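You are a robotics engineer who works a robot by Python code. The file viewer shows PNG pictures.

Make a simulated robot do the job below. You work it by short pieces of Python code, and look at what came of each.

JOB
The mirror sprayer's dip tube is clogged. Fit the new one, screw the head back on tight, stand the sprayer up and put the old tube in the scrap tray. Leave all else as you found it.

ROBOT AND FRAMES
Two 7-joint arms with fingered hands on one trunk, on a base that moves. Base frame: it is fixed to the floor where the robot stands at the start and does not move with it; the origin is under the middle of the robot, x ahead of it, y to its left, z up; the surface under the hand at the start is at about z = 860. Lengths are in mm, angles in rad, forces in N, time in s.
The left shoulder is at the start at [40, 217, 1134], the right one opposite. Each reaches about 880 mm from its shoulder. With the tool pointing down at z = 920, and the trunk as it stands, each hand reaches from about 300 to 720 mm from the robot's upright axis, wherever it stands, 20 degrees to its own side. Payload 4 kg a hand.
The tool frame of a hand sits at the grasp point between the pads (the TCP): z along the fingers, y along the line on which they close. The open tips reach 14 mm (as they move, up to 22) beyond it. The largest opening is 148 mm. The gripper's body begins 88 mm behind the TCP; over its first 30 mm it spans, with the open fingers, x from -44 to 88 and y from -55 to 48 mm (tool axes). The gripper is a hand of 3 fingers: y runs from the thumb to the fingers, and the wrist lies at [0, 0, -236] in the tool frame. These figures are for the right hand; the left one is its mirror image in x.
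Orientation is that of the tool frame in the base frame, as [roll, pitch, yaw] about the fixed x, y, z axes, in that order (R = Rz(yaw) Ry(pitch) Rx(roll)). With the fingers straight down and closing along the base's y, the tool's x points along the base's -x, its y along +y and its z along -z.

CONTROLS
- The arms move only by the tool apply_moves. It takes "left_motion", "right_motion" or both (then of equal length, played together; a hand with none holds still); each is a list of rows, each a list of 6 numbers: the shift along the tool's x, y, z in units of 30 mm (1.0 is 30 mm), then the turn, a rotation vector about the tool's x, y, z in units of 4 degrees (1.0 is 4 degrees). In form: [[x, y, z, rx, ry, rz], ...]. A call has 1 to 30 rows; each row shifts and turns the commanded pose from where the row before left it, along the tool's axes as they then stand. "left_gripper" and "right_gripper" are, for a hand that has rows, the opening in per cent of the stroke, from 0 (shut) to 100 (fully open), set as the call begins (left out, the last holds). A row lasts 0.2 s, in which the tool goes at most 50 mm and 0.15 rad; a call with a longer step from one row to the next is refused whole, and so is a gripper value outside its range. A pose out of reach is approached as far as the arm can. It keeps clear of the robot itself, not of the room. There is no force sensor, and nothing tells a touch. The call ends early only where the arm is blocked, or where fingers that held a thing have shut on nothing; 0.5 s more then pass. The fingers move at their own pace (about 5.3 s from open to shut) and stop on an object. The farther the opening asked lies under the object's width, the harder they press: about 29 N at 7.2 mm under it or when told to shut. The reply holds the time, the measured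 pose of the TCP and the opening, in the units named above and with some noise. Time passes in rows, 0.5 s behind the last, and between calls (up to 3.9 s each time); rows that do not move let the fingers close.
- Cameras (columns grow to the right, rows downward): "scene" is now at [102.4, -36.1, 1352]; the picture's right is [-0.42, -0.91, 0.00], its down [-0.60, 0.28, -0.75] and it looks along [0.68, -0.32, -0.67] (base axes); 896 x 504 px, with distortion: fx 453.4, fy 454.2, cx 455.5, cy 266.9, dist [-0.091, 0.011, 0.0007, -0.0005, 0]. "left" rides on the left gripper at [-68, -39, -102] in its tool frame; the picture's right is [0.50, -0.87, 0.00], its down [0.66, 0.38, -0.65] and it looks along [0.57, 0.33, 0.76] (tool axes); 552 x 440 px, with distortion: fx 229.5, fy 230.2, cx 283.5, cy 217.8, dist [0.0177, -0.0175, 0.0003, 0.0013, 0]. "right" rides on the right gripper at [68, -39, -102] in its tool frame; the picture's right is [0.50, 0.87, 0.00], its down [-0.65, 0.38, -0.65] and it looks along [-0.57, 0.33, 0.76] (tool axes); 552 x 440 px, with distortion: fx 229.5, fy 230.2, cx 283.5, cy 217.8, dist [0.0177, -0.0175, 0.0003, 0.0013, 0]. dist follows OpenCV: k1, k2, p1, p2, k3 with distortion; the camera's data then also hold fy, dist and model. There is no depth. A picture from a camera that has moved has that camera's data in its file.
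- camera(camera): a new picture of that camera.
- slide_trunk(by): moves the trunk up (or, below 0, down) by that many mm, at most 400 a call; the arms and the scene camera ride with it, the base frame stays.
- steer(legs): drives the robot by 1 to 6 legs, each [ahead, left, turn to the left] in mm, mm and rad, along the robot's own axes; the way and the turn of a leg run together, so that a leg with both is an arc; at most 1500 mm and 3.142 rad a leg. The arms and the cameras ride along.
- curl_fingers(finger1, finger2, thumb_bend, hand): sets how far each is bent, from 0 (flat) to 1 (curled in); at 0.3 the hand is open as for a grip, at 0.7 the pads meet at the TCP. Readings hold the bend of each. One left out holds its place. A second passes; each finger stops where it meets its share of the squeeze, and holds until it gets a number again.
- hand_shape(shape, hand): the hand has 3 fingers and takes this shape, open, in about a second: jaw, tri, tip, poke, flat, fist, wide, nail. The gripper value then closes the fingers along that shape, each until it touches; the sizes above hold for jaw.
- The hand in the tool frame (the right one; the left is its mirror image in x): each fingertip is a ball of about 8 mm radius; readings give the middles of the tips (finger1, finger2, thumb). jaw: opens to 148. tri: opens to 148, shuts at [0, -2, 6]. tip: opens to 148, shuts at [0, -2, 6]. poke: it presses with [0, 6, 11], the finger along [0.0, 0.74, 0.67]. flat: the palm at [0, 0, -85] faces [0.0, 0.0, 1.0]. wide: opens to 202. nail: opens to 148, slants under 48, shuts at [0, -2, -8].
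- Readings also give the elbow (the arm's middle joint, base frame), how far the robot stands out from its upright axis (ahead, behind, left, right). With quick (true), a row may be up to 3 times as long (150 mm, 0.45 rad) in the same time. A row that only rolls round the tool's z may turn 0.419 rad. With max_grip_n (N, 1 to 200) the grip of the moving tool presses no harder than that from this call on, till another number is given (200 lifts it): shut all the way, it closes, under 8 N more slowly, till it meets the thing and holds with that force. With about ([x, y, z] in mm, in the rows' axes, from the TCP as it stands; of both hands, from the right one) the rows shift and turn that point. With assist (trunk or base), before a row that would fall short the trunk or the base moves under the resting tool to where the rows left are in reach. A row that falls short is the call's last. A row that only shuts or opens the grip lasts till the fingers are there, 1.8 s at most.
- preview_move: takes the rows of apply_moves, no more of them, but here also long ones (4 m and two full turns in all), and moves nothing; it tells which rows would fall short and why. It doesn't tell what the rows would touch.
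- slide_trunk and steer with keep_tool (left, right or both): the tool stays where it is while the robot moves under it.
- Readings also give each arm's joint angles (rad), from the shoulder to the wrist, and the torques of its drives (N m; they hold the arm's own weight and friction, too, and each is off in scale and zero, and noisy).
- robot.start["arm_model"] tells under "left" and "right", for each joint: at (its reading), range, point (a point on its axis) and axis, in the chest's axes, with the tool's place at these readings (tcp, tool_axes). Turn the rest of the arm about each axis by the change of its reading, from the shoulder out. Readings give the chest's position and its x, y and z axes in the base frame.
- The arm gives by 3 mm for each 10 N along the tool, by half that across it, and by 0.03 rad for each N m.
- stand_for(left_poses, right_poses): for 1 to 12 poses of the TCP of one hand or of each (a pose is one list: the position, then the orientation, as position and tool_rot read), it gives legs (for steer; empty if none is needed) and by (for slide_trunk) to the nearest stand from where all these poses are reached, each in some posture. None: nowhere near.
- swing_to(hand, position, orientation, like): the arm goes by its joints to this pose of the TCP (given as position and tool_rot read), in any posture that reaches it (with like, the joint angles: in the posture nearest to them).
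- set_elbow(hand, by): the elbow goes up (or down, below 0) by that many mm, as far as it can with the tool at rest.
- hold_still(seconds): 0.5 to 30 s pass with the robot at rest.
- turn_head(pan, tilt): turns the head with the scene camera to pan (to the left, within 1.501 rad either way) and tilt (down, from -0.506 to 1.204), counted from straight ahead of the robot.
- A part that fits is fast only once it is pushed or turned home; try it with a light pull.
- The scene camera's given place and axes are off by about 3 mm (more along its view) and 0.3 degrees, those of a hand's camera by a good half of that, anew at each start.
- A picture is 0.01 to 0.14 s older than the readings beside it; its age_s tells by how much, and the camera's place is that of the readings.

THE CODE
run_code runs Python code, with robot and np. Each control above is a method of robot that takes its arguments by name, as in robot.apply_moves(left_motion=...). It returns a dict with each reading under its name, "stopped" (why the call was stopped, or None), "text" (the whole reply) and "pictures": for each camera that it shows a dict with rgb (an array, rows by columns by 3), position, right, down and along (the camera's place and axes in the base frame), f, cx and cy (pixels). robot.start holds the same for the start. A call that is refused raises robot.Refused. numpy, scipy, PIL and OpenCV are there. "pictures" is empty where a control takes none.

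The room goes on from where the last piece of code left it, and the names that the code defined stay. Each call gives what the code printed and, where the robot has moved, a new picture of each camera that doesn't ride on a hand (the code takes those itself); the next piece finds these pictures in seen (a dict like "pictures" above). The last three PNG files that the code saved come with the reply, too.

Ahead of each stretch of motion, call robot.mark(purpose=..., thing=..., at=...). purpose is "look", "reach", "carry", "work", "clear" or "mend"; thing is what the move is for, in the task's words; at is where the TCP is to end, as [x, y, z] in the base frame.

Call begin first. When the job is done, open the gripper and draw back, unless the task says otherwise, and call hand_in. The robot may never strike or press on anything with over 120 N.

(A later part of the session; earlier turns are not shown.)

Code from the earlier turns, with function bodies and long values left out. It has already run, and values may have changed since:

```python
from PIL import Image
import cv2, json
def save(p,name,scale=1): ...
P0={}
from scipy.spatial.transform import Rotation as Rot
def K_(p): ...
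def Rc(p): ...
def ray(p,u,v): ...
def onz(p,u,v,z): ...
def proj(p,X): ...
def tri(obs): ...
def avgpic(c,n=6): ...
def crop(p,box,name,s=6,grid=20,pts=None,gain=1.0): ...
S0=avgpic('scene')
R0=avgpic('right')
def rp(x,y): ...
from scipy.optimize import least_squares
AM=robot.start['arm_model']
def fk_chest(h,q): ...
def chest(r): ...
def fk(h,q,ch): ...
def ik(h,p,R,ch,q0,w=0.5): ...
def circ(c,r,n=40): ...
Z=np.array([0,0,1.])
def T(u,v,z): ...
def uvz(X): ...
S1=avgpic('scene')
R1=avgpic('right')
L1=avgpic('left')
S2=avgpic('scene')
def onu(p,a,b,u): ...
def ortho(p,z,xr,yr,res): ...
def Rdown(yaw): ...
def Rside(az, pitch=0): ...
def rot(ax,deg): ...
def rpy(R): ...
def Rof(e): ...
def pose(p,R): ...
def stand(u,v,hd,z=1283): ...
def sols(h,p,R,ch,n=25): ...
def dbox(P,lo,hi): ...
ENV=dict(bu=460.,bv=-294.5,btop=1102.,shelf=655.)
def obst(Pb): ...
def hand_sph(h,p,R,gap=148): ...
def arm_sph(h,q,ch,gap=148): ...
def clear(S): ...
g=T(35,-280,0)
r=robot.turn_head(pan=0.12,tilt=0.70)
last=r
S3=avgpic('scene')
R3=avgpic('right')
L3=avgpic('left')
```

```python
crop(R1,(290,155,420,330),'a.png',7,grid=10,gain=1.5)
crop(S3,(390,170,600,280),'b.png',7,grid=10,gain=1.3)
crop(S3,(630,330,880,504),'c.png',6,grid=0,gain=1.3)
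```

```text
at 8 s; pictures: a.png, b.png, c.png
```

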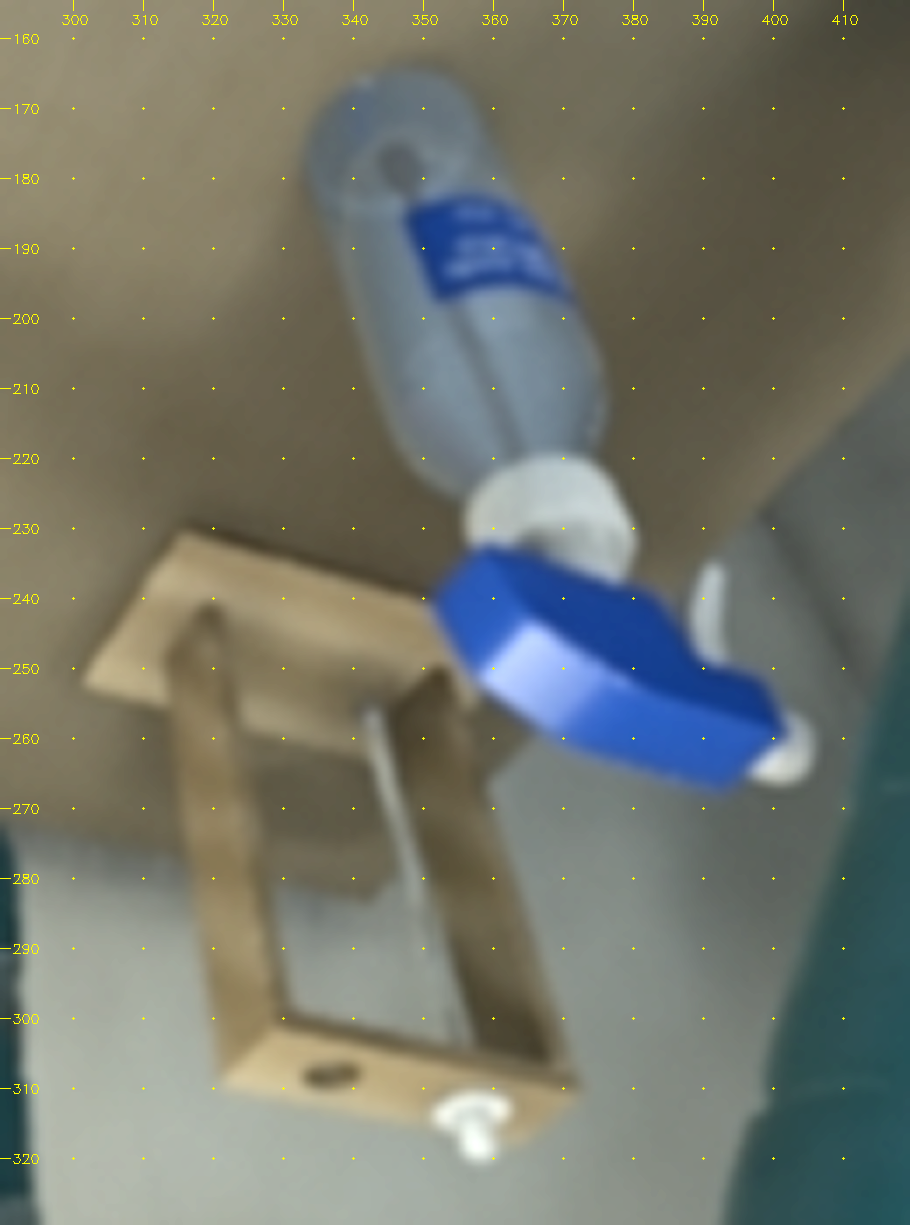

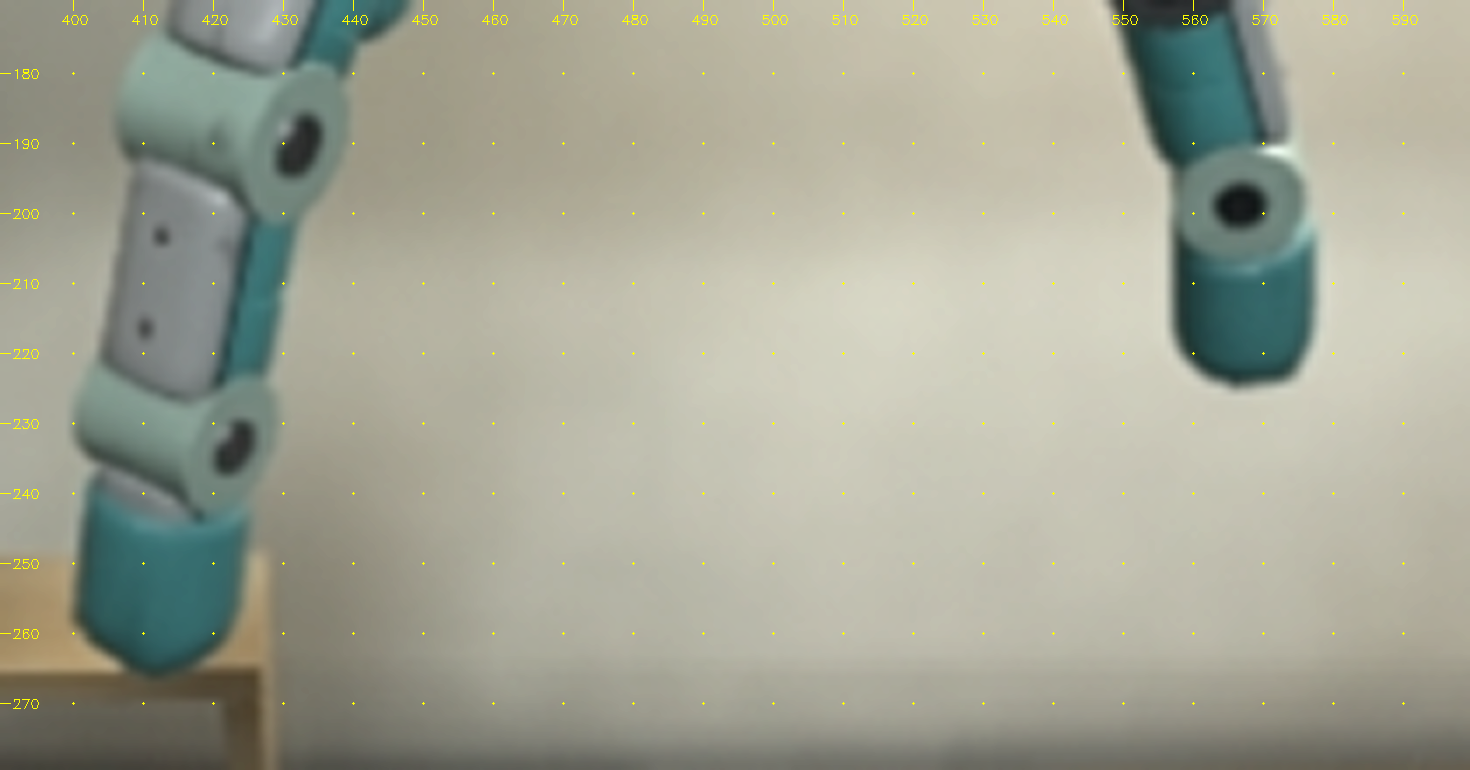

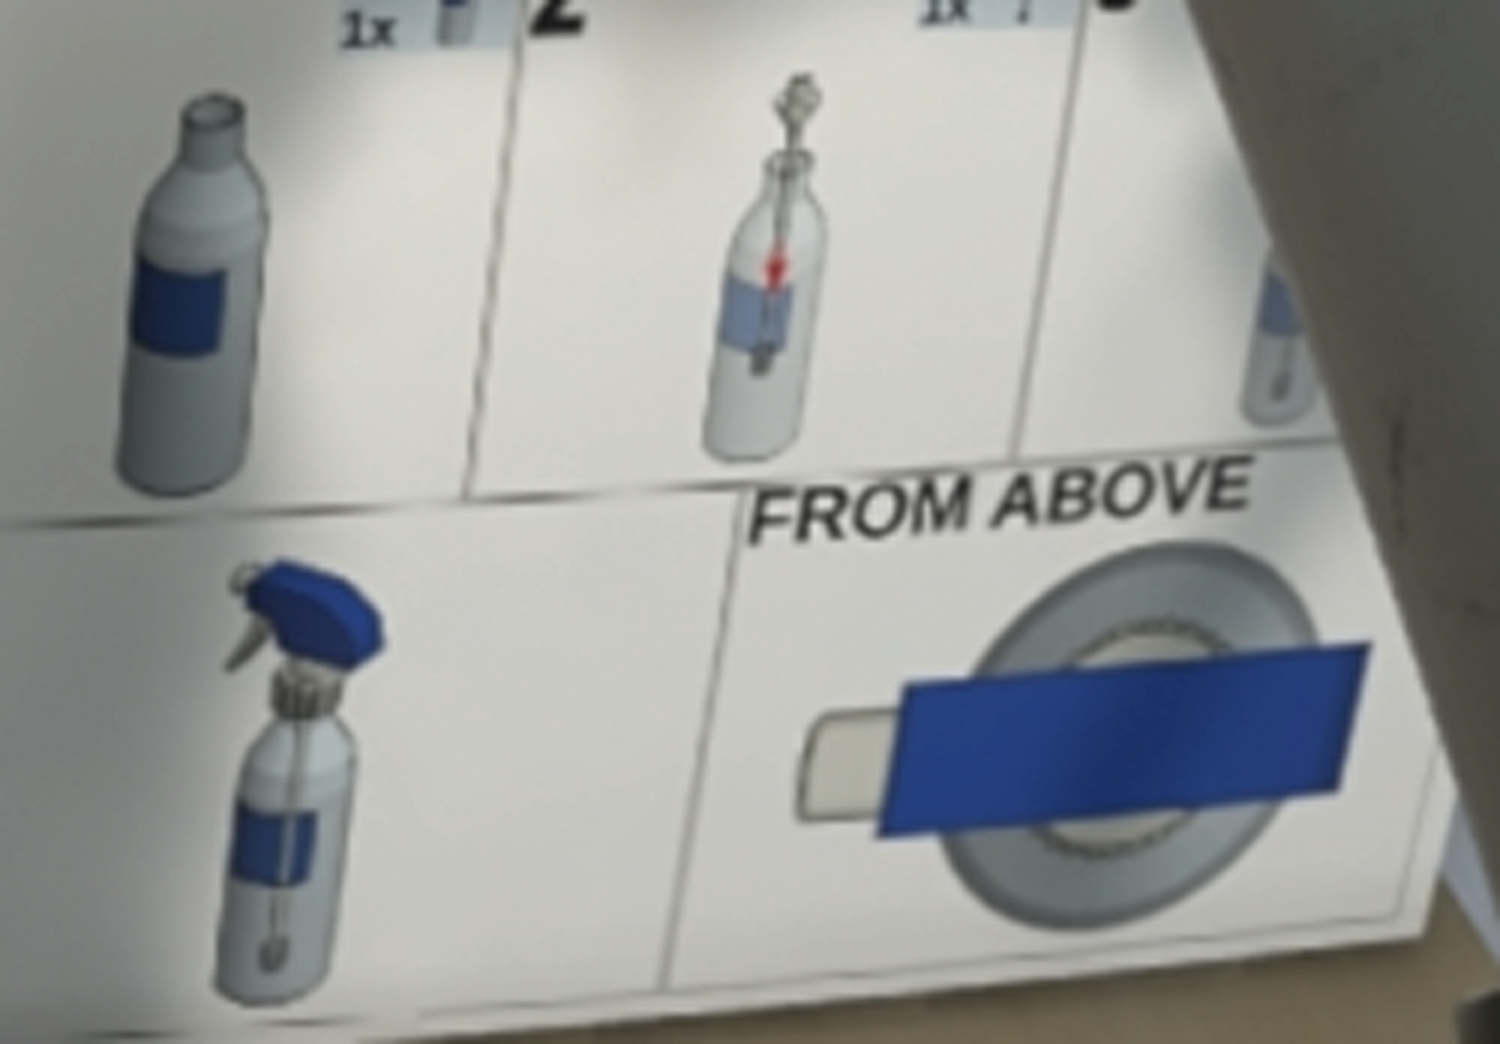

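```python
PICS=dict(S0=(S0,'scene',0),S1=(S1,'scene',0),R0=(R0,'right',0),R1=(R1,'right',0),S3=(S3,'scene',1),L3=(L3,'left',1),R3=(R3,'right',1),L0=(P0['left'],'left',0),L1=(L1,'left',0))
OBS={
 'topNL':dict(S1=(293.7,251.8),S3=(348.2,266.5),L3=(79.8,68),R1=(372.5,309.5)),
 'topFL':dict(S1=(285,238),S3=(351.8,249.7),L3=(46.3,39)),
 'topNR':dict(S0=(350.6,140.3),S1=(364,225.5),S3=(427.5,264.7),R1=(329.3,301)),
 'topFR':dict(S0=(340,129.5),S1=(354.3,213.3),S3=(427.8,248.2),R1=(321,309.7)),
 'baseNL':dict(S0=(290.6,288.7),S1=(311.3,350),S3=(348.5,361.8),L3=(156.2,73.8)),
 'baseNR':dict(S0=(388,249),S1=(396.2,311),R0=(323,274.7),R1=(315.7,230.4)),
 'baseFR':dict(S0=(364,220.5),S1=(374,281),S3=(444.8,318.4),R0=(304.8,296.2),R1=(301.2,252.2)),
 'tableFL':dict(S0=(232.5,234),S1=(254.5,292.5),S3=(342.5,283.7),R0=(352,324.5),R1=(342.5,283.3)),
 'tableNL':dict(S0=(338.5,461),L0=(337.5,128.5),L1=(325.5,102.5),L3=(245.3,182)),
 'hole':dict(S0=(323.7,140.1),S1=(340.8,225.9),R1=(336.9,308.1)),
 'flange':dict(S0=(286.3,149),S1=(308.6,235.6),S3=(370.9,256.1),L3=(73.6,31.1),R1=(357,313.3)),
 'stubtop':dict(S0=(284.4,139.7),S1=(307.2,228.9),S3=(370.3,248.8),L3=(66,31.7),R1=(357.8,318.7)),
 'wtop':dict(S0=(311.3,246),S1=(328.8,310.5),S3=(382.4,331.5),L3=(143.3,25.2),R1=(342.6,256.3)),
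 'hFTn':dict(S0=(433.5,177),S1=(436.7,283),S3=(424.2,364.6),L3=(272.7,159.3),R1=(401.7,259)),
 'hFTf':dict(S0=(423.2,168.7),S1=(428.2,273.3),S3=(424.4,348.8),L3=(261.8,146.5),R1=(392.7,267.3)),
 'hFBn':dict(S0=(433.5,191),S1=(436.6,292),S3=(424.2,374.2),R1=(398,251.5)),
 'hMBn':dict(S0=(451,198.8),S1=(451.7,295),S3=(443.8,383.4),R1=(382.5,239)),
 'hRBn':dict(S1=(481.5,282.5),S3=(487.5,382.6),L3=(315.2,116.8),R1=(358.3,232.3)),
 'hRBf':dict(L3=(305,102.8),R1=(350.8,240.8)),
 'hKn':dict(S1=(464,271),S3=(464.5,364.3),L3=(297.5,141.5),R1=(377,251)),
 'hKf':dict(S1=(456.5,261.3),S3=(463.7,349),L3=(288.3,128),R1=(368.7,260.3)),
 'oldw':dict(S0=(455.5,310),S1=(455.2,372.3),R0=(364.3,222),R1=(346.5,178.5),L3=(287.5,91),S3=(456.2,456.3)),
 'cardBL':dict(S1=(570.7,357),R0=rp(808,886),R1=rp(809,983),L3=(394.7,53),R3=rp(425,888)),
 'cardTL':dict(R1=rp(917,517),S3=(610,296.5)),
 'cardBR':dict(S0=(737.3,210.5),S3=(867,485.3),R1=rp(1548,1275),R3=rp(1025,1145)),
 'cardX':dict(S0=(633.8,180.3),S3=(707.3,412.5),R1=rp(1112,886),R3=rp(618,777)),
}
CAMS=['scene','left','right']
def corr(p,c6,w6=np.zeros(6)):
    q=dict(p);R=Rc(p).T
    u_,s_,vt=np.linalg.svd(R);R=u_@vt
    q['position']=p['position']+R@c6[:3]+w6[:3]
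    R2=cv2.Rodrigues(w6[3:]/1000)[0]@R@cv2.Rodrigues(c6[3:]/1000)[0]
    q['right'],q['down'],q['along']=R2.T; return q
def BA(PICS,OBS,sig=0.6):
    pn=list(PICS);on=list(OBS)
    X0=np.array([tri([(PICS[k][0],*uv) for k,uv in OBS[o].items()])[0] for o in on])
    def un(x): return x[:18].reshape(3,6),x[18:21],x[21:21+6*len(pn)].reshape(-1,6),x[21+6*len(pn):].reshape(-1,3)
    def pics(x):
        C,od,W,X=un(x);out={}
        for i,k in enumerate(pn):
            p,c,st=PICS[k]; w=W[i].copy()
            if st==0: w+=np.r_[od[0]-od[2]/1000*p['position'][1],od[1]+od[2]/1000*p['position'][0],0,0,0,od[2]]
            out[k]=corr(p,C[CAMS.index(c)],w)
        return out
    def f(x):
        C,od,W,X=un(x);res=[];pp=pics(x)
        for k in pn:
            idx=[j for j,o in enumerate(on) if k in OBS[o]]
            res.append(((proj(pp[k],X[idx])-np.array([OBS[on[j]][k] for j in idx]))/sig).ravel())
        res+=[C[0]/[2,2,4,4,4,4],C[1]/[1.2,1.2,2,2.5,2.5,2.5],C[2]/[1.2,1.2,2,2.5,2.5,2.5],od/2,(W/[.8,.8,.8,1.5,1.5,1.5]).ravel()]
        return np.concatenate(res)
    s=least_squares(f,np.r_[np.zeros(21+6*len(pn)),X0.ravel()],loss='soft_l1',f_scale=2)
    C,od,W,X=un(s.x); print('rms',np.sqrt(np.mean(s.fun**2)),'max',np.abs(s.fun).max());print(C,od)
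    return dict(zip(CAMS,C)),dict(zip(on,X)),pics(s.x)
CAL,PT,PC=BA(PICS,OBS)
for k,v in PT.items(): print(k,v.round(1),uvz(v).round(1))
Rl=Rof(last['left_tool_rot']);print(proj(PC['S3'],np.array(last['left_fingertips'])@Rl.T+last['left_position']))
```

```text
rms 0.6293839177032821 max 4.64490079205073
[[ 0.163  0.654  0.061 -4.04  -0.59  -4.174]
 [ 0.112 -1.187 -0.184 -1.226 -2.582 -1.678]
 [ 0.506  0.535 -1.963 -0.496 -1.056 -0.92 ]] [-0.793 -0.029  0.482]
topNL [ 682.2  -31.9 1059. ] [ 669.6 -134.7 1059. ]
topFL [ 721.5  -25.4 1060. ] [ 709.3 -134.3 1060. ]
topNR [ 700.6 -149.6 1059.6] [ 669.9 -253.9 1059.6]
topFR [ 739.6 -143.8 1060.6] [ 709.3 -254.1 1060.6]
baseNL [649.1 -12.1 866.8] [ 639.8 -110.2  866.8]
baseNR [ 675.8 -179.   866.5] [ 640.9 -279.1  866.5]
baseFR [ 772.9 -164.7  866.4] [ 739.1 -279.7  866.4]
tableFL [851.4  65.  855.8] [851.5 -64.6 855.8]
tableNL [358.3 -12.3 858. ] [352.3 -66.3 858. ]
hole [ 715.3 -114.4 1060.3] [ 689.8 -221.3 1060.3]
flange [ 706.8  -61.3 1062.8] [ 689.4 -167.5 1062.8]
stubtop [ 706.8  -62.  1076.3] [ 689.3 -168.2 1076.3]
wtop [706.6 -61.2 890. ] [ 689.2 -167.4  890. ]
hFTn [ 481.2 -186.8 1108.2] [ 447.5 -257.5 1108.2]
hFTf [ 502.6 -183.6 1107.9] [ 469.1 -257.5 1107.9]
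hFBn [ 481.  -186.2 1092. ] [ 447.3 -256.8 1092. ]
hMBn [ 484.2 -208.  1074. ] [ 447.1 -278.8 1074. ]
hRBn [ 490.6 -255.8 1074.5] [ 446.3 -327.  1074.5]
hRBf [ 512.5 -252.1 1074.7] [ 468.5 -326.7 1074.7]
hKn [ 488.3 -228.5 1106.3] [ 448.1 -299.8 1106.3]
hKf [ 507.8 -226.1 1108.3] [ 467.7 -300.3 1108.3]
oldw [ 497.1 -220.2  876.7] [ 458.1 -292.9  876.7]
cardBL [ 449.2 -419.6  865.4] [ 380.5 -482.7  865.4]
cardTL [ 595.9 -394.  1125.6] [ 529.4 -479.6 1125.6]
cardBR [ 512.6 -833.4  864.8] [ 380.6 -901.3  864.8]
cardX [ 539.7 -548.8  984.6] [ 450.5 -624.1  984.6]
[[440.151 167.351]
 [411.335 252.467]
 [565.764 214.626]]
at 8 s; pictures: none, as the robot has not moved
```

```python
ENV.update(bu=458.,bv=-292.7,btop=1109.)
B=T(458,-292.7,0)
ch=(np.array([82.0,-266.8,1283.9]),Rot.from_rotvec([0.0004,0.0047,-0.0005]).as_matrix())
qL=np.array(last['left_joint angles']);qR=np.array(last['right_joint angles'])
def pathclear(h,qs,gap=148,n=12,show=False):
    out={};Ps=[]
    for a,b in zip(qs[:-1],qs[1:]):
        for t in np.linspace(0,1,n):
            q=a+(b-a)*t;c=clear(arm_sph(h,q,ch,gap))
            p,R,J=fk(h,q,ch);Ps.append(p)
            if show: print(uvz(p).round(),uvz(R[:,2]).round(2),'el',uvz(J[3]).round(),min(c,key=c.get),min(c.values()))
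            for k,v in c.items(): out[k]=min(out.get(k,999),v)
    return out
AZ=-45; Rh=Rside(AZ); pH=B+940*Z+Rh@np.array([0,12,-1])
pre=pH-Rh[:,2]*110+40*Z
qpre,e=ik('left',pre,Rh,ch,np.array([0.45,0.91,-1.46,2.04,-1.32,-0.73,-2.34]));print(qpre,e)
print(pathclear('left',[qL,qpre],show=True))
Rg=Rdown(188.7); pG=B+1095*Z+Rg@np.array([0,6.3,0])
qg,e=ik('right',pG+70*Z,Rg,ch,np.array([1.9,0,-1.75,1.6,-1.85,1.75,1.0]));print(qg,e)
def cost(qv):
    Ps=[];pen=0;zs=[]
    for a,b in [(qR,qv),(qv,qg)]:
        for t in np.linspace(0,1,9):
            q=a+(b-a)*t;S=arm_sph('right',q,ch);p,R,J=fk('right',q,ch);Ps.append(p);zs.append(R[:,2])
            for k,v in obst(S[:,:3]).items(): pen+=max(0,(40 if k=='head' else 75)-(v-S[:,3]).min())**2
            pen+=max(0,190-(np.linalg.norm(S[:-5,:3]-[100,-266,1490],axis=1)-S[:-5,3]).min())**2
            pen+=max(0,230-(np.linalg.norm(S[:-5,:2]-[80,-266],axis=1)-S[:-5,3]).min())**2
    return np.linalg.norm(np.diff(Ps,axis=0),axis=1).sum()+100*np.linalg.norm(np.diff(zs,axis=0),axis=1).sum()+0.2*pen+20*(np.abs(qv-qR).max()+np.abs(qg-qv).max())+20*(qv[6]-0.05)**2
from scipy.optimize import minimize
rg=np.array(AM['right']['range'])+[0.12,-0.12]
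s=minimize(cost,np.array([1.1,-0.1,-0.1,1.4,-0.8,2.6,0]),method='SLSQP',bounds=rg,options=dict(maxiter=40,eps=1e-3));qv=s.x;print(qv,s.fun)
print(pathclear('right',[qR,qv,qg],n=8,show=True))
```

```text
[ 0.398  1.127 -1.518  2.227 -1.457 -0.784 -2.24 ] 0.000370420755599413
[ 481. -307. 1290.] [ 0.  0. -1.] el [ 416.  -39. 1481.] shelf 76
[ 509. -320. 1227.] [-0.02 -0.16 -0.99] el [ 441.  -15. 1428.] shelf 78
[ 522. -333. 1168.] [-0.05 -0.32 -0.95] el [ 455.   10. 1373.] head 25
[ 524. -345. 1115.] [-0.08 -0.48 -0.87] el [ 458.   35. 1318.] head 13
[ 518. -353. 1071.] [-0.09 -0.64 -0.77] el [ 451.   62. 1266.] bottle 4
[ 506. -355. 1036.] [-0.06 -0.76 -0.64] el [ 433.   88. 1219.] head -13
[ 492. -349. 1010.] [-0.01 -0.86 -0.51] el [ 408.  115. 1179.] head -29
[ 476. -335.  991.] [ 0.08 -0.93 -0.37] el [ 376.  142. 1147.] head -41
[ 459. -311.  979.] [ 0.19 -0.95 -0.25] el [ 340.  168. 1124.] bottle -12
[ 442. -279.  974.] [ 0.32 -0.94 -0.14] el [ 301.  192. 1112.] bottle -9
[ 423. -240.  974.] [ 0.46 -0.89 -0.06] el [ 263.  215. 1109.] head 5
[ 402. -196.  980.] [ 0.59 -0.81 -0.  ] el [ 228.  236. 1116.] table 35
{'table': 24, 'shelf': 61, 'rack': 115, 'tray': 168, 'card': 91, 'bottle': -15, 'head': -41}
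[ 1.941  0.124 -1.658  1.714 -1.769  1.788  0.849] 0.00013477150232827623
[ 1.356  0.803 -0.423  2.239 -1.649  2.742  0.673] 1217.6588816755927
[ 357. -776. 1237.] [ 0. -0. -1.] el [ 390. -508. 1399.] card 136
[ 236. -794. 1274.] [-0.25 -0.01 -0.97] el [ 390. -558. 1381.] shelf 196
[ 144. -763. 1320.] [-0.45  0.07 -0.89] el [ 384. -605. 1360.] shelf 205
[  98. -701. 1361.] [-0.54  0.21 -0.81] el [ 371. -648. 1338.] card 210
[  97. -630. 1382.] [-0.54  0.34 -0.77] el [ 352. -688. 1315.] card 206
[ 130. -571. 1373.] [-0.48  0.42 -0.77] el [ 328. -724. 1293.] card 209
[ 175. -539. 1333.] [-0.41  0.42 -0.81] el [ 298. -757. 1273.] card 222
[ 212. -537. 1270.] [-0.38  0.33 -0.86] el [ 263. -786. 1256.] card 243
[ 212. -537. 1270.] [-0.38  0.33 -0.86] el [ 263. -786. 1256.] card 243
[ 251. -497. 1271.] [-0.38  0.33 -0.86] el [ 295. -760. 1272.] card 224
[ 286. -453. 1267.] [-0.37  0.31 -0.88] el [ 322. -732. 1291.] head 179
[ 318. -408. 1256.] [-0.34  0.28 -0.9 ] el [ 344. -701. 1314.] head 135
[ 348. -367. 1238.] [-0.29  0.23 -0.93] el [ 361. -668. 1339.] head 97
[ 379. -332. 1215.] [-0.22  0.17 -0.96] el [ 372. -633. 1364.] head 73
[ 413. -307. 1189.] [-0.12  0.09 -0.99] el [ 378. -598. 1390.] head 59
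[ 452. -293. 1165.] [-0. -0. -1.] el [ 378. -562. 1415.] head 54
{'table': 290, 'shelf': 144, 'rack': 168, 'tray': 316, 'card': 136, 'bottle': 110, 'head': 54}
at 8 s; pictures: none, as the robot has not moved
```

```python
from scipy.spatial.transform import Slerp
CMD={'left':(np.array([528.,-230.3,1286.6]),Rof([np.pi,-0.003,-3.140]))}
def mkrows(p,R,poses):
    rows=[]
    for p2,R2 in poses:
        rows.append([float(x) for x in [*(R.T@(p2-p)/30),*(Rot.from_matrix(R.T@R2).as_rotvec()/np.radians(4))]]); p,R=p2,R2
    return rows
def bez(P,t):
    P=[np.array(p,float) for p in P]
    while len(P)>1: P=[a+(b-a)*t for a,b in zip(P[:-1],P[1:])]
    return P[0]
def slerp(R0,R1,t): return R0@Rot.from_rotvec(Rot.from_matrix(R0.T@R1).as_rotvec()*t).as_matrix()
def sm(t): t=np.clip(t,0,1); return t*t*(3-2*t)
def timed(f,vmax=40,wmax=0.135,ramp=2.0,endramp=None):
    # f(t)->(p,R), t in 0..1 ; returns poses with speed limits and eased ends
    endramp=ramp if endramp is None else endramp
    ts=np.linspace(0,1,401);Q=[f(t) for t in ts]
    ds=[max(np.linalg.norm(b[0]-a[0])/vmax,Rot.from_matrix(a[1].T@b[1]).magnitude()/wmax,1e-9) for a,b in zip(Q[:-1],Q[1:])]
    s=np.r_[0,np.cumsum(ds)];n=int(np.ceil(s[-1]+(ramp+endramp)/2))
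    k=np.arange(n)+.5;w=np.minimum(1,np.minimum(k/max(ramp,1e-6),(n-k)/max(endramp,1e-6)))
    return [f(t) for t in np.interp(np.cumsum(w)/w.sum()*s[-1],s,ts)]
def line(p0,R0,p1,R1): return lambda t:(p0+(p1-p0)*t,slerp(R0,R1,t))
def simul(h,poses,q,gap,show=True,extra=None):
    out={}
    for p,R in poses:
        q,e=ik(h,p,R,ch,q);S=arm_sph(h,q,ch,gap);c=clear(S)
        if extra is not None:
            E=np.array(extra,float);c.update({'x_'+k:v for k,v in clear(np.c_[E[:,:3]@R.T+p,E[:,3]]).items()})
        if show: print(uvz(p).round(),q.round(2),round(e,1),'el',uvz(fk(h,q,ch)[2][3]).round(),sorted(c.items(),key=lambda kv:kv[1])[:3])
        for k,v in c.items(): out[k]=min(out.get(k,999),v)
    return q,out
LOG=[]
def rep(r,h):
    p=np.array(r[h+'_position']);R=Rof(r[h+'_tool_rot'])
    print(h,'t',r['clock'],'stop',r['stopped'],'pos',p,'err',(p-CMD[h][0]).round(1),(Rot.from_matrix(R@CMD[h][1].T).as_rotvec()*1000).round(),'gap',r[h+'_finger_gap'])
    print('   q',r[h+'_joint angles'],'tq',r[h+'_joint torques'],'tips',r[h+'_fingertips'],'el',uvz(np.array(r[h+'_elbow'])).round(),'chz',r['chest position'][2])
def go(left=None,right=None,lg=None,rg=None,quiet=False,**kw):
    global last
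    PS={h:list(v) for h,v in dict(left=left,right=right).items() if v is not None}
    n=max(len(v) for v in PS.values())
    for h in PS: PS[h]+= [PS[h][-1]]*(n-len(PS[h]))
    nc=int(np.ceil(n/30));m=int(np.ceil(n/nc))
    for i in range(0,n,m):
        a=dict(kw)
        for h in PS: a[h+'_motion']=mkrows(*CMD[h],PS[h][i:i+m])
        if i==0:
            if lg is not None:a['left_gripper']=float(lg)
            if rg is not None:a['right_gripper']=float(rg)
        r=robot.apply_moves(**a);last=r
        for h in PS: CMD[h]=PS[h][i:i+m][-1]
        LOG.append((r,dict(CMD)))
        for h in PS: rep(r,h)
        extra=[l for l in r['text'].split('\n') if not l.startswith(('left_','right_','clock','trunk travel','robot x','stands','chest','head pan'))]
        if extra: print(extra)
        if r['stopped']: raise RuntimeError(r['text'])
    return r
def prev(h,poses):
    print(robot.preview_move(**{h+'_motion':mkrows(*CMD[h],poses)})['text'])
AZ=-50; Rh=Rside(AZ); pH=B+941*Z+Rh@np.array([0,12,-1])
p0,R0_=CMD['left'];d=Rh[:,2]
f=lambda t:(bez([p0,T(440,-170,1240),pH-d*170+Rh[:,1]*10+40*Z,pH-d*90+Rh[:,1]*8,pH],t),slerp(R0_,Rh,sm(t/0.72)*.5+.5*min(1,t/0.72)))
PL=timed(f,35,0.13,2,5);print(len(PL))
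print(simul('left',PL,qL,116));prev('left',PL)
def dev(a,b):
    P=np.array([fk('right',a+(b-a)*t,ch)[0] for t in np.linspace(0,1,9)]);e=P[-1]-P[0]
    t=np.clip((P-P[0])@e/(e@e),0,1);return np.linalg.norm(P-P[0]-t[:,None]*e,axis=1).max(),min(P[0,2],P[-1,2])-P[:,2].min()
def cost2(qv):
    c=cost(qv)
    for a,b in [(qR,qv),(qv,qg)]:
        d1,d2=dev(a,b);c+=max(0,d1-150)**2+max(0,d2-25)**2
    return c
rgR=np.array(AM['right']['range'])+[0.2,-0.2]
s=minimize(cost2,np.clip(qv,rgR[:,0],rgR[:,1]),method='SLSQP',bounds=rgR,options=dict(maxiter=60,eps=1e-3));qv=s.x;print(qv,s.fun,dev(qR,qv),dev(qv,qg),dev(qR,qg))
print(pathclear('right',[qR,qv,qg],n=8,show=True))
```

```text
21
[ 485. -300. 1284.] [ 2.15  0.31 -1.65  1.58 -1.71  2.04 -0.98] 0.0 el [ 418.  -29. 1477.] [('shelf', 74), ('head', 159), ('card', 190)]
[ 477. -279. 1273.] [ 2.14  0.41 -1.62  1.74 -1.73  1.96 -0.9 ] 0.0 el [ 416.    4. 1470.] [('shelf', 89), ('head', 145), ('card', 199)]
[ 467. -254. 1253.] [ 2.12  0.53 -1.61  1.95 -1.76  1.84 -0.79] 0.0 el [ 411.   46. 1457.] [('shelf', 113), ('head', 124), ('bottle', 186)]
[ 457. -234. 1230.] [ 2.1   0.64 -1.61  2.16 -1.83  1.71 -0.69] 0.0 el [ 403.   85. 1441.] [('head', 104), ('shelf', 139), ('bottle', 167)]
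[ 449. -219. 1206.] [ 2.08  0.74 -1.64  2.33 -1.93  1.58 -0.59] 0.0 el [ 393.  117. 1424.] [('head', 90), ('bottle', 146), ('shelf', 165)]
[ 443. -207. 1183.] [ 2.03  0.84 -1.66  2.49 -2.09  1.5  -0.51] 0.0 el [ 384.  145. 1401.] [('head', 74), ('bottle', 127), ('shelf', 192)]
[ 437. -198. 1160.] [ 2.5   0.73 -2.39  2.51 -2.04  0.8  -0.24] 19.5 el [ 329.  131. 1500.] [('head', 57), ('bottle', 111), ('rack', 195)]
[ 433. -191. 1137.] [ 2.49  0.78 -2.57  2.51 -2.24  0.6  -0.18] 38.5 el [ 327.  147. 1487.] [('head', 39), ('bottle', 96), ('rack', 177)]
[ 429. -186. 1115.] [ 2.34  0.97 -2.57  2.51 -2.48  0.54 -0.24] 50.4 el [ 326.  196. 1419.] [('head', 21), ('bottle', 81), ('rack', 163)]
[ 426. -183. 1093.] [ 2.05  1.19 -2.46  2.51 -2.86  0.48 -0.23] 52.2 el [ 303.  239. 1335.] [('head', 26), ('bottle', 71), ('table', 159)]
[ 423. -181. 1072.] [ 0.69  1.33 -1.17  2.51 -2.86  0.52 -0.68] 42.9 el [ 241.  266. 1205.] [('head', 40), ('bottle', 70), ('table', 129)]
[ 422. -181. 1050.] [-0.03  1.15 -0.5   2.51 -2.86  0.53 -1.01] 25.1 el [ 179.  253. 1120.] [('head', 51), ('bottle', 69), ('table', 110)]
[ 422. -184. 1029.] [-0.22  0.99 -0.36  2.51 -2.86  0.52 -1.23] 2.3 el [ 134.  231. 1073.] [('head', 56), ('bottle', 68), ('table', 99)]
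[ 423. -189. 1009.] [-0.25  0.97 -0.43  2.39 -2.86  0.24 -1.22] 0.0 el [ 126.  227. 1067.] [('head', 52), ('bottle', 67), ('table', 79)]
[ 426. -198.  987.] [-0.2   0.94 -0.54  2.23 -2.84 -0.04 -1.2 ] 0.0 el [ 131.  218. 1055.] [('head', 45), ('table', 55), ('bottle', 63)]
[ 433. -215.  964.] [-0.11  0.87 -0.65  2.09 -2.86 -0.2  -1.19] 0.0 el [ 144.  199. 1035.] [('table', 30), ('head', 31), ('bottle', 50)]
[ 444. -239.  949.] [-0.04  0.8  -0.72  2.02 -2.86 -0.18 -1.22] 0.0 el [ 157.  178. 1016.] [('table', 15), ('head', 23), ('bottle', 31)]
[ 454. -259.  943.] [ 0.01  0.75 -0.76  1.98 -2.86 -0.15 -1.25] 0.0 el [ 169.  161. 1004.] [('table', 9), ('bottle', 17), ('head', 23)]
[ 462. -274.  941.] [ 0.05  0.72 -0.78  1.96 -2.86 -0.13 -1.26] 0.0 el [178. 149. 996.] [('table', 7), ('bottle', 10), ('head', 24)]
[ 466. -283.  941.] [ 0.07  0.69 -0.79  1.95 -2.86 -0.11 -1.28] 0.0 el [183. 141. 992.] [('table', 7), ('bottle', 8), ('head', 23)]
[ 468. -286.  941.] [ 0.08  0.69 -0.8   1.95 -2.86 -0.1  -1.28] 0.0 el [185. 139. 991.] [('table', 7), ('bottle', 8), ('head', 22)]
(array([ 0.08 ,  0.686, -0.798,  1.945, -2.858, -0.104, -1.28 ]), {'table': 7, 'shelf': 74, 'rack': 138, 'tray': 208, 'card': 146, 'bottle': 8, 'head': 21})
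left hand would fall short: row 7, 8, 9, 10, 11, 12, 13, 14, 15, 16, 17 (row 7: joint 4 at its end (1 is at the shoulder); short by 21.0 mm and 0.105 rad; another posture of the arm reaches the last pose; with assist the robot looks for a place from which the rows are in reach)
left fingertips at the last pose, as now bent (base frame): [[540.0, -190.0, 1014.0], [540.0, -190.0, 872.0], [446.0, -269.0, 942.0]]
[ 1.011  1.03  -0.014  2.282 -1.211  2.662  0.725] 1278.1506154770382 (np.float64(150.81947306774936), np.float64(0.0)) (np.float64(53.33248656497847), np.float64(0.0)) (np.float64(488.5852972733301), np.float64(0.0))
[ 357. -776. 1237.] [ 0. -0. -1.] el [ 390. -508. 1399.] card 136
[ 237. -803. 1241.] [-0.25  0.03 -0.97] el [ 392. -571. 1362.] shelf 196
[ 139. -789. 1267.] [-0.45  0.13 -0.89] el [ 381. -630. 1322.] card 192
[  79. -745. 1302.] [-0.56  0.26 -0.79] el [ 356. -684. 1284.] card 181
[  59. -690. 1331.] [-0.59  0.39 -0.7 ] el [ 320. -731. 1251.] card 191
[  70. -640. 1339.] [-0.57  0.49 -0.66] el [ 275. -772. 1226.] card 218
[  95. -604. 1323.] [-0.54  0.51 -0.66] el [ 223. -805. 1212.] card 256
[ 116. -590. 1285.] [-0.54  0.48 -0.69] el [ 168. -831. 1210.] card 303
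[ 116. -590. 1285.] [-0.54  0.48 -0.69] el [ 168. -831. 1210.] card 303
[ 176. -551. 1288.] [-0.54  0.51 -0.67] el [ 221. -807. 1215.] card 260
[ 230. -501. 1287.] [-0.53  0.51 -0.68] el [ 270. -777. 1231.] card 225
[ 277. -443. 1279.] [-0.51  0.48 -0.72] el [ 312. -741. 1258.] head 178
[ 318. -385. 1260.] [-0.45  0.41 -0.79] el [ 345. -701. 1293.] head 121
[ 356. -335. 1230.] [-0.35  0.31 -0.88] el [ 368. -657. 1332.] head 79
[ 399. -303. 1195.] [-0.2   0.17 -0.96] el [ 379. -610. 1374.] head 55
[ 452. -293. 1165.] [-0. -0. -1.] el [ 378. -562. 1415.] head 54
{'table': 290, 'shelf': 144, 'rack': 168, 'tray': 316, 'card': 136, 'bottle': 108, 'head': 54}
at 8 s; pictures: scene
```

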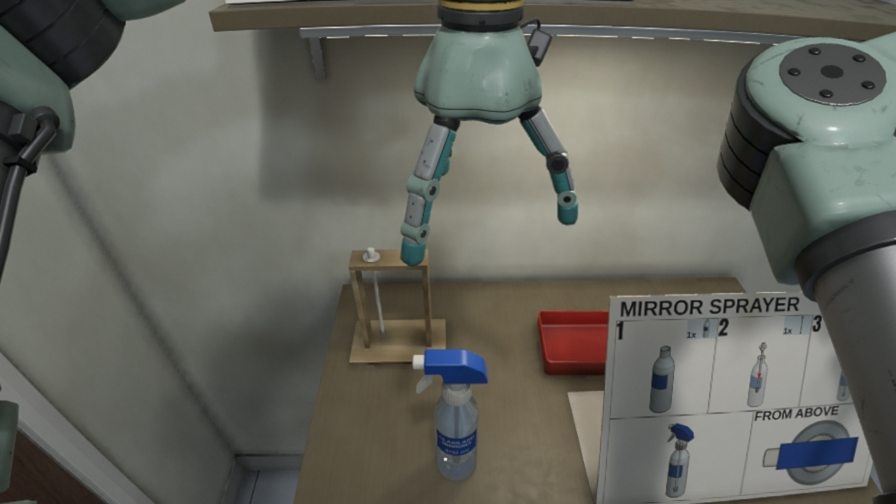

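```python
def holdpose(AZ): 
    Rh=Rside(AZ); return B+942*Z+Rh@np.array([0,12,-1]),Rh
for AZ in [-65,-75,-85]:
    pH,Rh=holdpose(AZ);d=Rh[:,2]
    f=lambda t:(bez([p0,T(510,-170,1230),pH-d*170+Rh[:,1]*20+30*Z,pH-d*90+Rh[:,1]*8,pH],t),slerp(R0_,Rh,sm(t/0.75)*.6+.4*min(1,t/0.75)))
    PL=timed(f,35,0.13,2,5);print(AZ,len(PL))
    print(simul('left',PL,qL,116,show=(AZ==-75)));prev('left',PL)
```

```text
-65 21
(array([ 0.451,  0.825, -1.196,  1.799, -2.806, -0.409, -0.979]), {'table': 8, 'shelf': 70, 'rack': 134, 'tray': 197, 'card': 159, 'bottle': 8, 'head': 7})
every row is in reach
left fingertips at the last pose, as now bent (base frame): [[546.0, -202.0, 1015.0], [546.0, -202.0, 873.0], [435.0, -254.0, 943.0]]
-75 22
[ 488. -300. 1283.] [ 2.14  0.31 -1.65  1.57 -1.72  2.04 -1.  ] 0.0 el [ 419.  -30. 1475.] [('shelf', 70), ('head', 159), ('card', 188)]
[ 491. -278. 1270.] [ 2.13  0.4  -1.65  1.68 -1.72  1.96 -0.97] 0.0 el [ 418.    3. 1467.] [('shelf', 74), ('head', 142), ('card', 194)]
[ 493. -253. 1248.] [ 2.11  0.53 -1.66  1.85 -1.73  1.81 -0.92] 0.0 el [ 414.   48. 1451.] [('shelf', 86), ('head', 118), ('bottle', 181)]
[ 494. -232. 1224.] [ 2.08  0.66 -1.68  2.01 -1.76  1.64 -0.88] 0.0 el [ 405.   90. 1432.] [('head', 98), ('shelf', 103), ('bottle', 163)]
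[ 493. -217. 1201.] [ 2.05  0.78 -1.7   2.14 -1.82  1.49 -0.86] 0.0 el [ 393.  127. 1410.] [('head', 85), ('shelf', 122), ('bottle', 144)]
[ 492. -205. 1179.] [ 2.    0.89 -1.73  2.25 -1.89  1.34 -0.85] 0.0 el [ 378.  159. 1386.] [('head', 70), ('bottle', 125), ('shelf', 142)]
[ 491. -195. 1157.] [ 1.93  0.99 -1.75  2.33 -1.97  1.19 -0.86] 0.0 el [ 361.  187. 1359.] [('head', 50), ('bottle', 107), ('rack', 156)]
[ 490. -187. 1136.] [ 1.85  1.09 -1.78  2.38 -2.06  1.03 -0.89] 0.0 el [ 342.  211. 1332.] [('head', 31), ('bottle', 92), ('rack', 148)]
[ 488. -182. 1115.] [ 1.75  1.18 -1.81  2.4  -2.12  0.85 -0.93] 0.0 el [ 321.  230. 1307.] [('head', 14), ('bottle', 79), ('rack', 142)]
[ 486. -178. 1095.] [ 1.64  1.24 -1.83  2.39 -2.16  0.64 -0.99] 0.0 el [ 302.  244. 1287.] [('head', 10), ('bottle', 69), ('rack', 138)]
[ 484. -175. 1076.] [ 1.54  1.28 -1.87  2.35 -2.16  0.41 -1.08] 0.0 el [ 289.  252. 1271.] [('head', 18), ('bottle', 64), ('rack', 137)]
[ 482. -174. 1057.] [ 1.52  1.29 -1.99  2.28 -2.09  0.15 -1.18] 0.0 el [ 286.  253. 1266.] [('head', 25), ('bottle', 63), ('table', 128)]
[ 480. -175. 1038.] [ 1.55  1.25 -2.17  2.2  -2.17 -0.14 -1.1 ] 0.0 el [ 297.  247. 1264.] [('head', 31), ('bottle', 62), ('table', 108)]
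[ 478. -178. 1020.] [ 1.45  1.2  -2.18  2.09 -2.21 -0.37 -1.07] 0.0 el [ 308.  239. 1249.] [('head', 36), ('bottle', 60), ('table', 90)]
[ 476. -183. 1002.] [ 1.35  1.14 -2.18  1.97 -2.2  -0.6  -1.07] 0.0 el [ 322.  225. 1230.] [('head', 44), ('bottle', 61), ('table', 71)]
[ 474. -192.  984.] [ 1.26  1.06 -2.17  1.84 -2.18 -0.81 -1.07] 0.0 el [ 338.  207. 1206.] [('head', 50), ('table', 52), ('bottle', 59)]
[ 471. -210.  964.] [ 1.15  0.95 -2.13  1.7  -2.17 -0.99 -1.06] 0.0 el [ 354.  182. 1176.] [('table', 30), ('head', 37), ('bottle', 49)]
[ 470. -237.  949.] [ 1.11  0.89 -2.1   1.68 -2.13 -0.95 -1.13] 0.0 el [ 364.  164. 1159.] [('table', 15), ('bottle', 31), ('head', 33)]
[ 469. -260.  944.] [ 1.09  0.84 -2.08  1.67 -2.11 -0.91 -1.18] 0.0 el [ 371.  150. 1149.] [('table', 10), ('bottle', 17), ('head', 32)]
[ 470. -277.  942.] [ 1.08  0.8  -2.06  1.67 -2.09 -0.88 -1.21] 0.0 el [ 376.  140. 1143.] [('table', 8), ('bottle', 10), ('head', 31)]
[ 470. -287.  942.] [ 1.07  0.78 -2.05  1.67 -2.08 -0.86 -1.23] 0.0 el [ 378.  134. 1139.] [('table', 8), ('bottle', 8), ('head', 29)]
[ 470. -290.  942.] [ 1.07  0.78 -2.04  1.67 -2.08 -0.85 -1.24] 0.0 el [ 379.  132. 1138.] [('table', 8), ('bottle', 8), ('head', 29)]
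(array([ 1.066,  0.779, -2.041,  1.672, -2.079, -0.847, -1.239]), {'table': 8, 'shelf': 70, 'rack': 132, 'tray': 190, 'card': 169, 'bottle': 8, 'head': 10})
every row is in reach
left fingertips at the last pose, as now bent (base frame): [[549.0, -211.0, 1014.0], [549.0, -211.0, 872.0], [430.0, -243.0, 943.0]]
-85 23
(array([ 0.225,  0.564, -0.505,  1.805, -1.571,  1.018, -3.002]), {'table': 27, 'shelf': 70, 'rack': 123, 'tray': 194, 'card': 160, 'bottle': -4, 'head': 12})
left hand would fall short: row 16, 17, 18 (row 16: joint 7 at its end (1 is at the shoulder); short by 4.0 mm and 0.035 rad; another posture of the arm reaches the last pose; with assist the robot looks for a place from which the rows are in reach)
left fingertips at the last pose, as now bent (base frame): [[549.0, -220.0, 1014.0], [550.0, -220.0, 872.0], [427.0, -231.0, 943.0]]
at 8 s; pictures: scene
```

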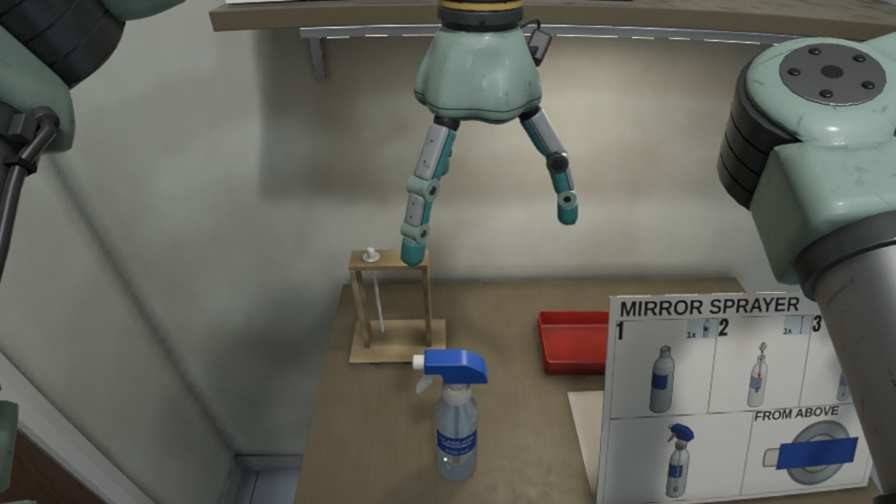

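```python
AZ=-72;pH,Rh=holdpose(AZ);d=Rh[:,2]
pPre=pH-d*55+Rh[:,1]*4+8*Z
f=lambda t:(bez([p0,T(520,-140,1235),pH-d*175+Rh[:,1]*25+35*Z,pPre],t),slerp(R0_,Rh,sm(t/0.9)*.6+.4*min(1,t/0.9)))
PL=timed(f,33,0.125,2,3);print(len(PL))
print(simul('left',PL,qL,116,show=False))
t=robot.preview_move(left_motion=mkrows(*CMD['left'],PL))['text'];print(t)
if t.startswith('every row'):
    robot.mark(purpose='reach',thing='sprayer bottle',at=[float(x) for x in pH])
    go(left=PL,lg=78)
    S4=avgpic('scene');L4=avgpic('left')
    def C(p,c): return corr(p,CAL[c])
    M=np.vstack([circ([*B[:2],z],r) for z,r in [(859,28),(940,28),(995,28)]])
    crop(L4,(0,0,552,440),'b.png',2,grid=0,pts=proj(C(L4,'left'),M),gain=1.3)
```

```text
20
(array([-0.002,  0.588, -0.274,  1.923, -1.571,  0.946, -3.002]), {'table': 31, 'shelf': 70, 'rack': 141, 'tray': 247, 'card': 189, 'bottle': 26, 'head': 21})
every row is in reach
left fingertips at the last pose, as now bent (base frame): [[535.0, -155.0, 1023.0], [535.0, -155.0, 881.0], [418.0, -193.0, 951.0]]
left t 13.5 stop None pos [ 494.3 -160.9  949.6] err [-0.6  1.  -0.4] [ 2. -0.  2.] gap 114.1
   q [1.065, 0.93, -2.054, 1.758, -2.101, -0.881, -1.241] tq [12.58, 5.49, 4.29, 3.92, 0.15, -0.35, -0.04] tips [[-57.8, 31.4, 6.2], [56.7, 33.0, 5.9], [-0.5, -64.9, 5.9]] el [ 352.  176. 1157.] chz 1282.2
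["left joints allow a turn about the tool's z of: [2.269, -4.363]"]
at 14 s; pictures: scene, b.png
```

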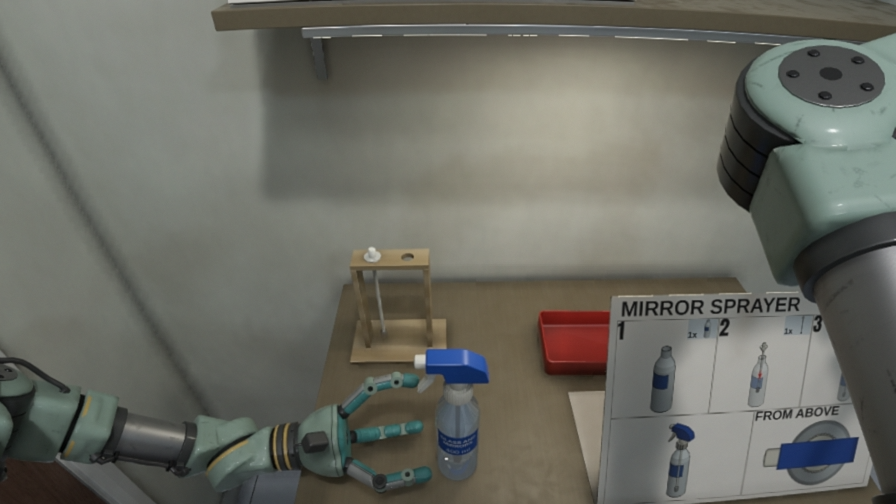

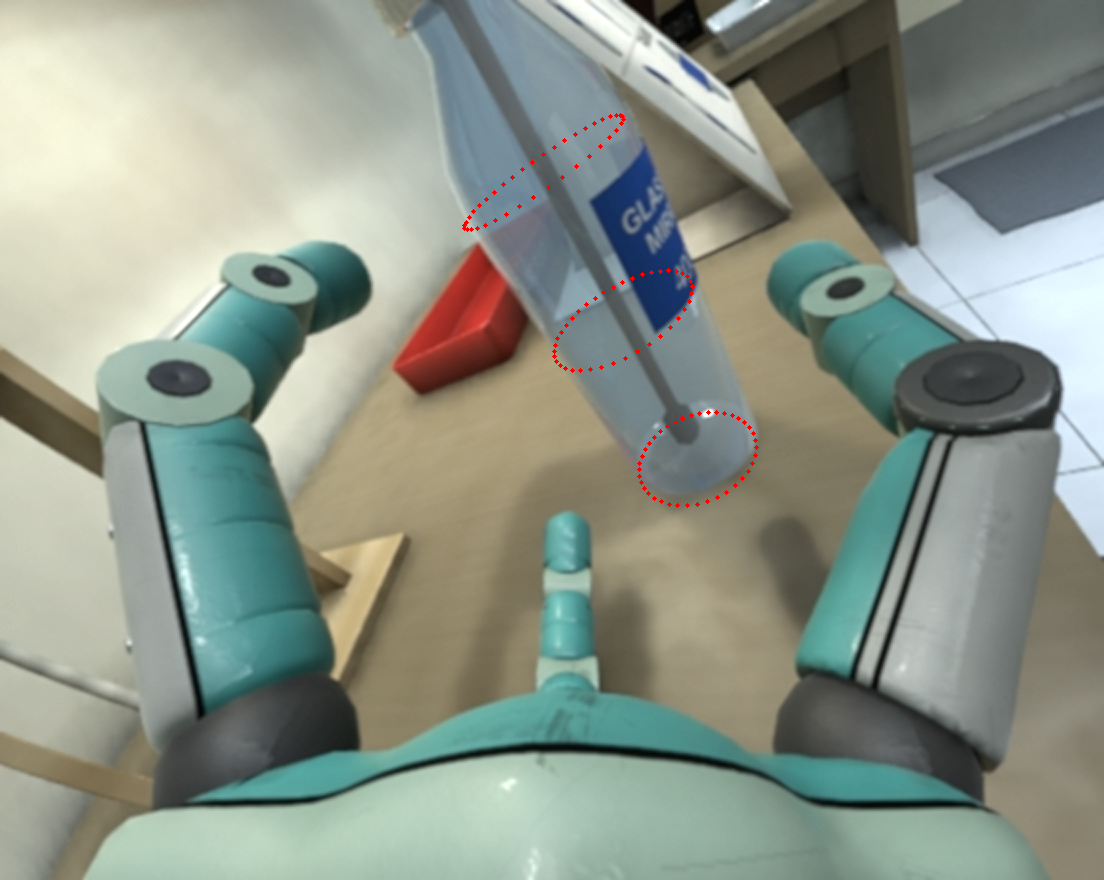

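```python
pH=B+948*Z+Rh@np.array([0,12.7,-1])
p1,R1_=CMD['left']
PL=timed(lambda t:(bez([p1,pH-d*15+Rh[:,1]*3,pH],t),Rh),18,0.1,1,2);print(len(PL))
go(left=PL,lg=70)
go(left=[CMD['left']]*2,lg=0)
S5=avgpic('scene');L5=avgpic('left')
M=np.vstack([circ([*B[:2],z],r) for z,r in [(861,27.5),(940,27.5),(995,27.5)]])
crop(L5,(0,0,552,440),'b.png',2,grid=0,pts=proj(C(L5,'left'),M),gain=1.3)
def side(ps,box,name,s=6,gain=1.3):
    x0,y0,x1,y1=box
    Image.fromarray(np.hstack([np.clip(cv2.resize(p['rgb'][y0:y1,x0:x1],None,fx=s,fy=s,interpolation=cv2.INTER_CUBIC)*gain,0,255).astype(np.uint8) for p in ps])).save(name)
side([S4,S5],(395,335,515,500),'a.png')
```

```text
5
left t 15.0 stop None pos [ 508.5 -214.8  951.3] err [-0.3  0.4  3.3] [ 1. -0. -0.] gap 100.8
   q [1.051, 0.819, -2.005, 1.765, -2.009, -0.771, -1.374] tq [13.78, 4.52, 4.13, 3.85, 0.16, -0.4, -0.02] tips [[-52.0, 28.7, 5.7], [50.9, 29.7, 6.5], [0.4, -60.8, 5.8]] el [ 367.  145. 1140.] chz 1282.3
["left joints allow a turn about the tool's z of: [2.094, -4.363]"]
left t 18.1 stop None pos [ 508.5 -214.5  951.5] err [-0.3  0.7  3.5] [ 2. -0.  1.] gap 57.8
   q [1.051, 0.819, -2.007, 1.765, -2.007, -0.771, -1.374] tq [12.9, 4.05, 4.3, 3.53, 0.02, -0.51, -0.05] tips [[-7.3, 16.1, -0.7], [9.7, 16.3, -2.0], [0.6, -48.2, 6.2]] el [ 367.  145. 1140.] chz 1282.4
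["left joints allow a turn about the tool's z of: [2.094, -4.363]"]
at 18 s; pictures: scene, b.png, a.png
```

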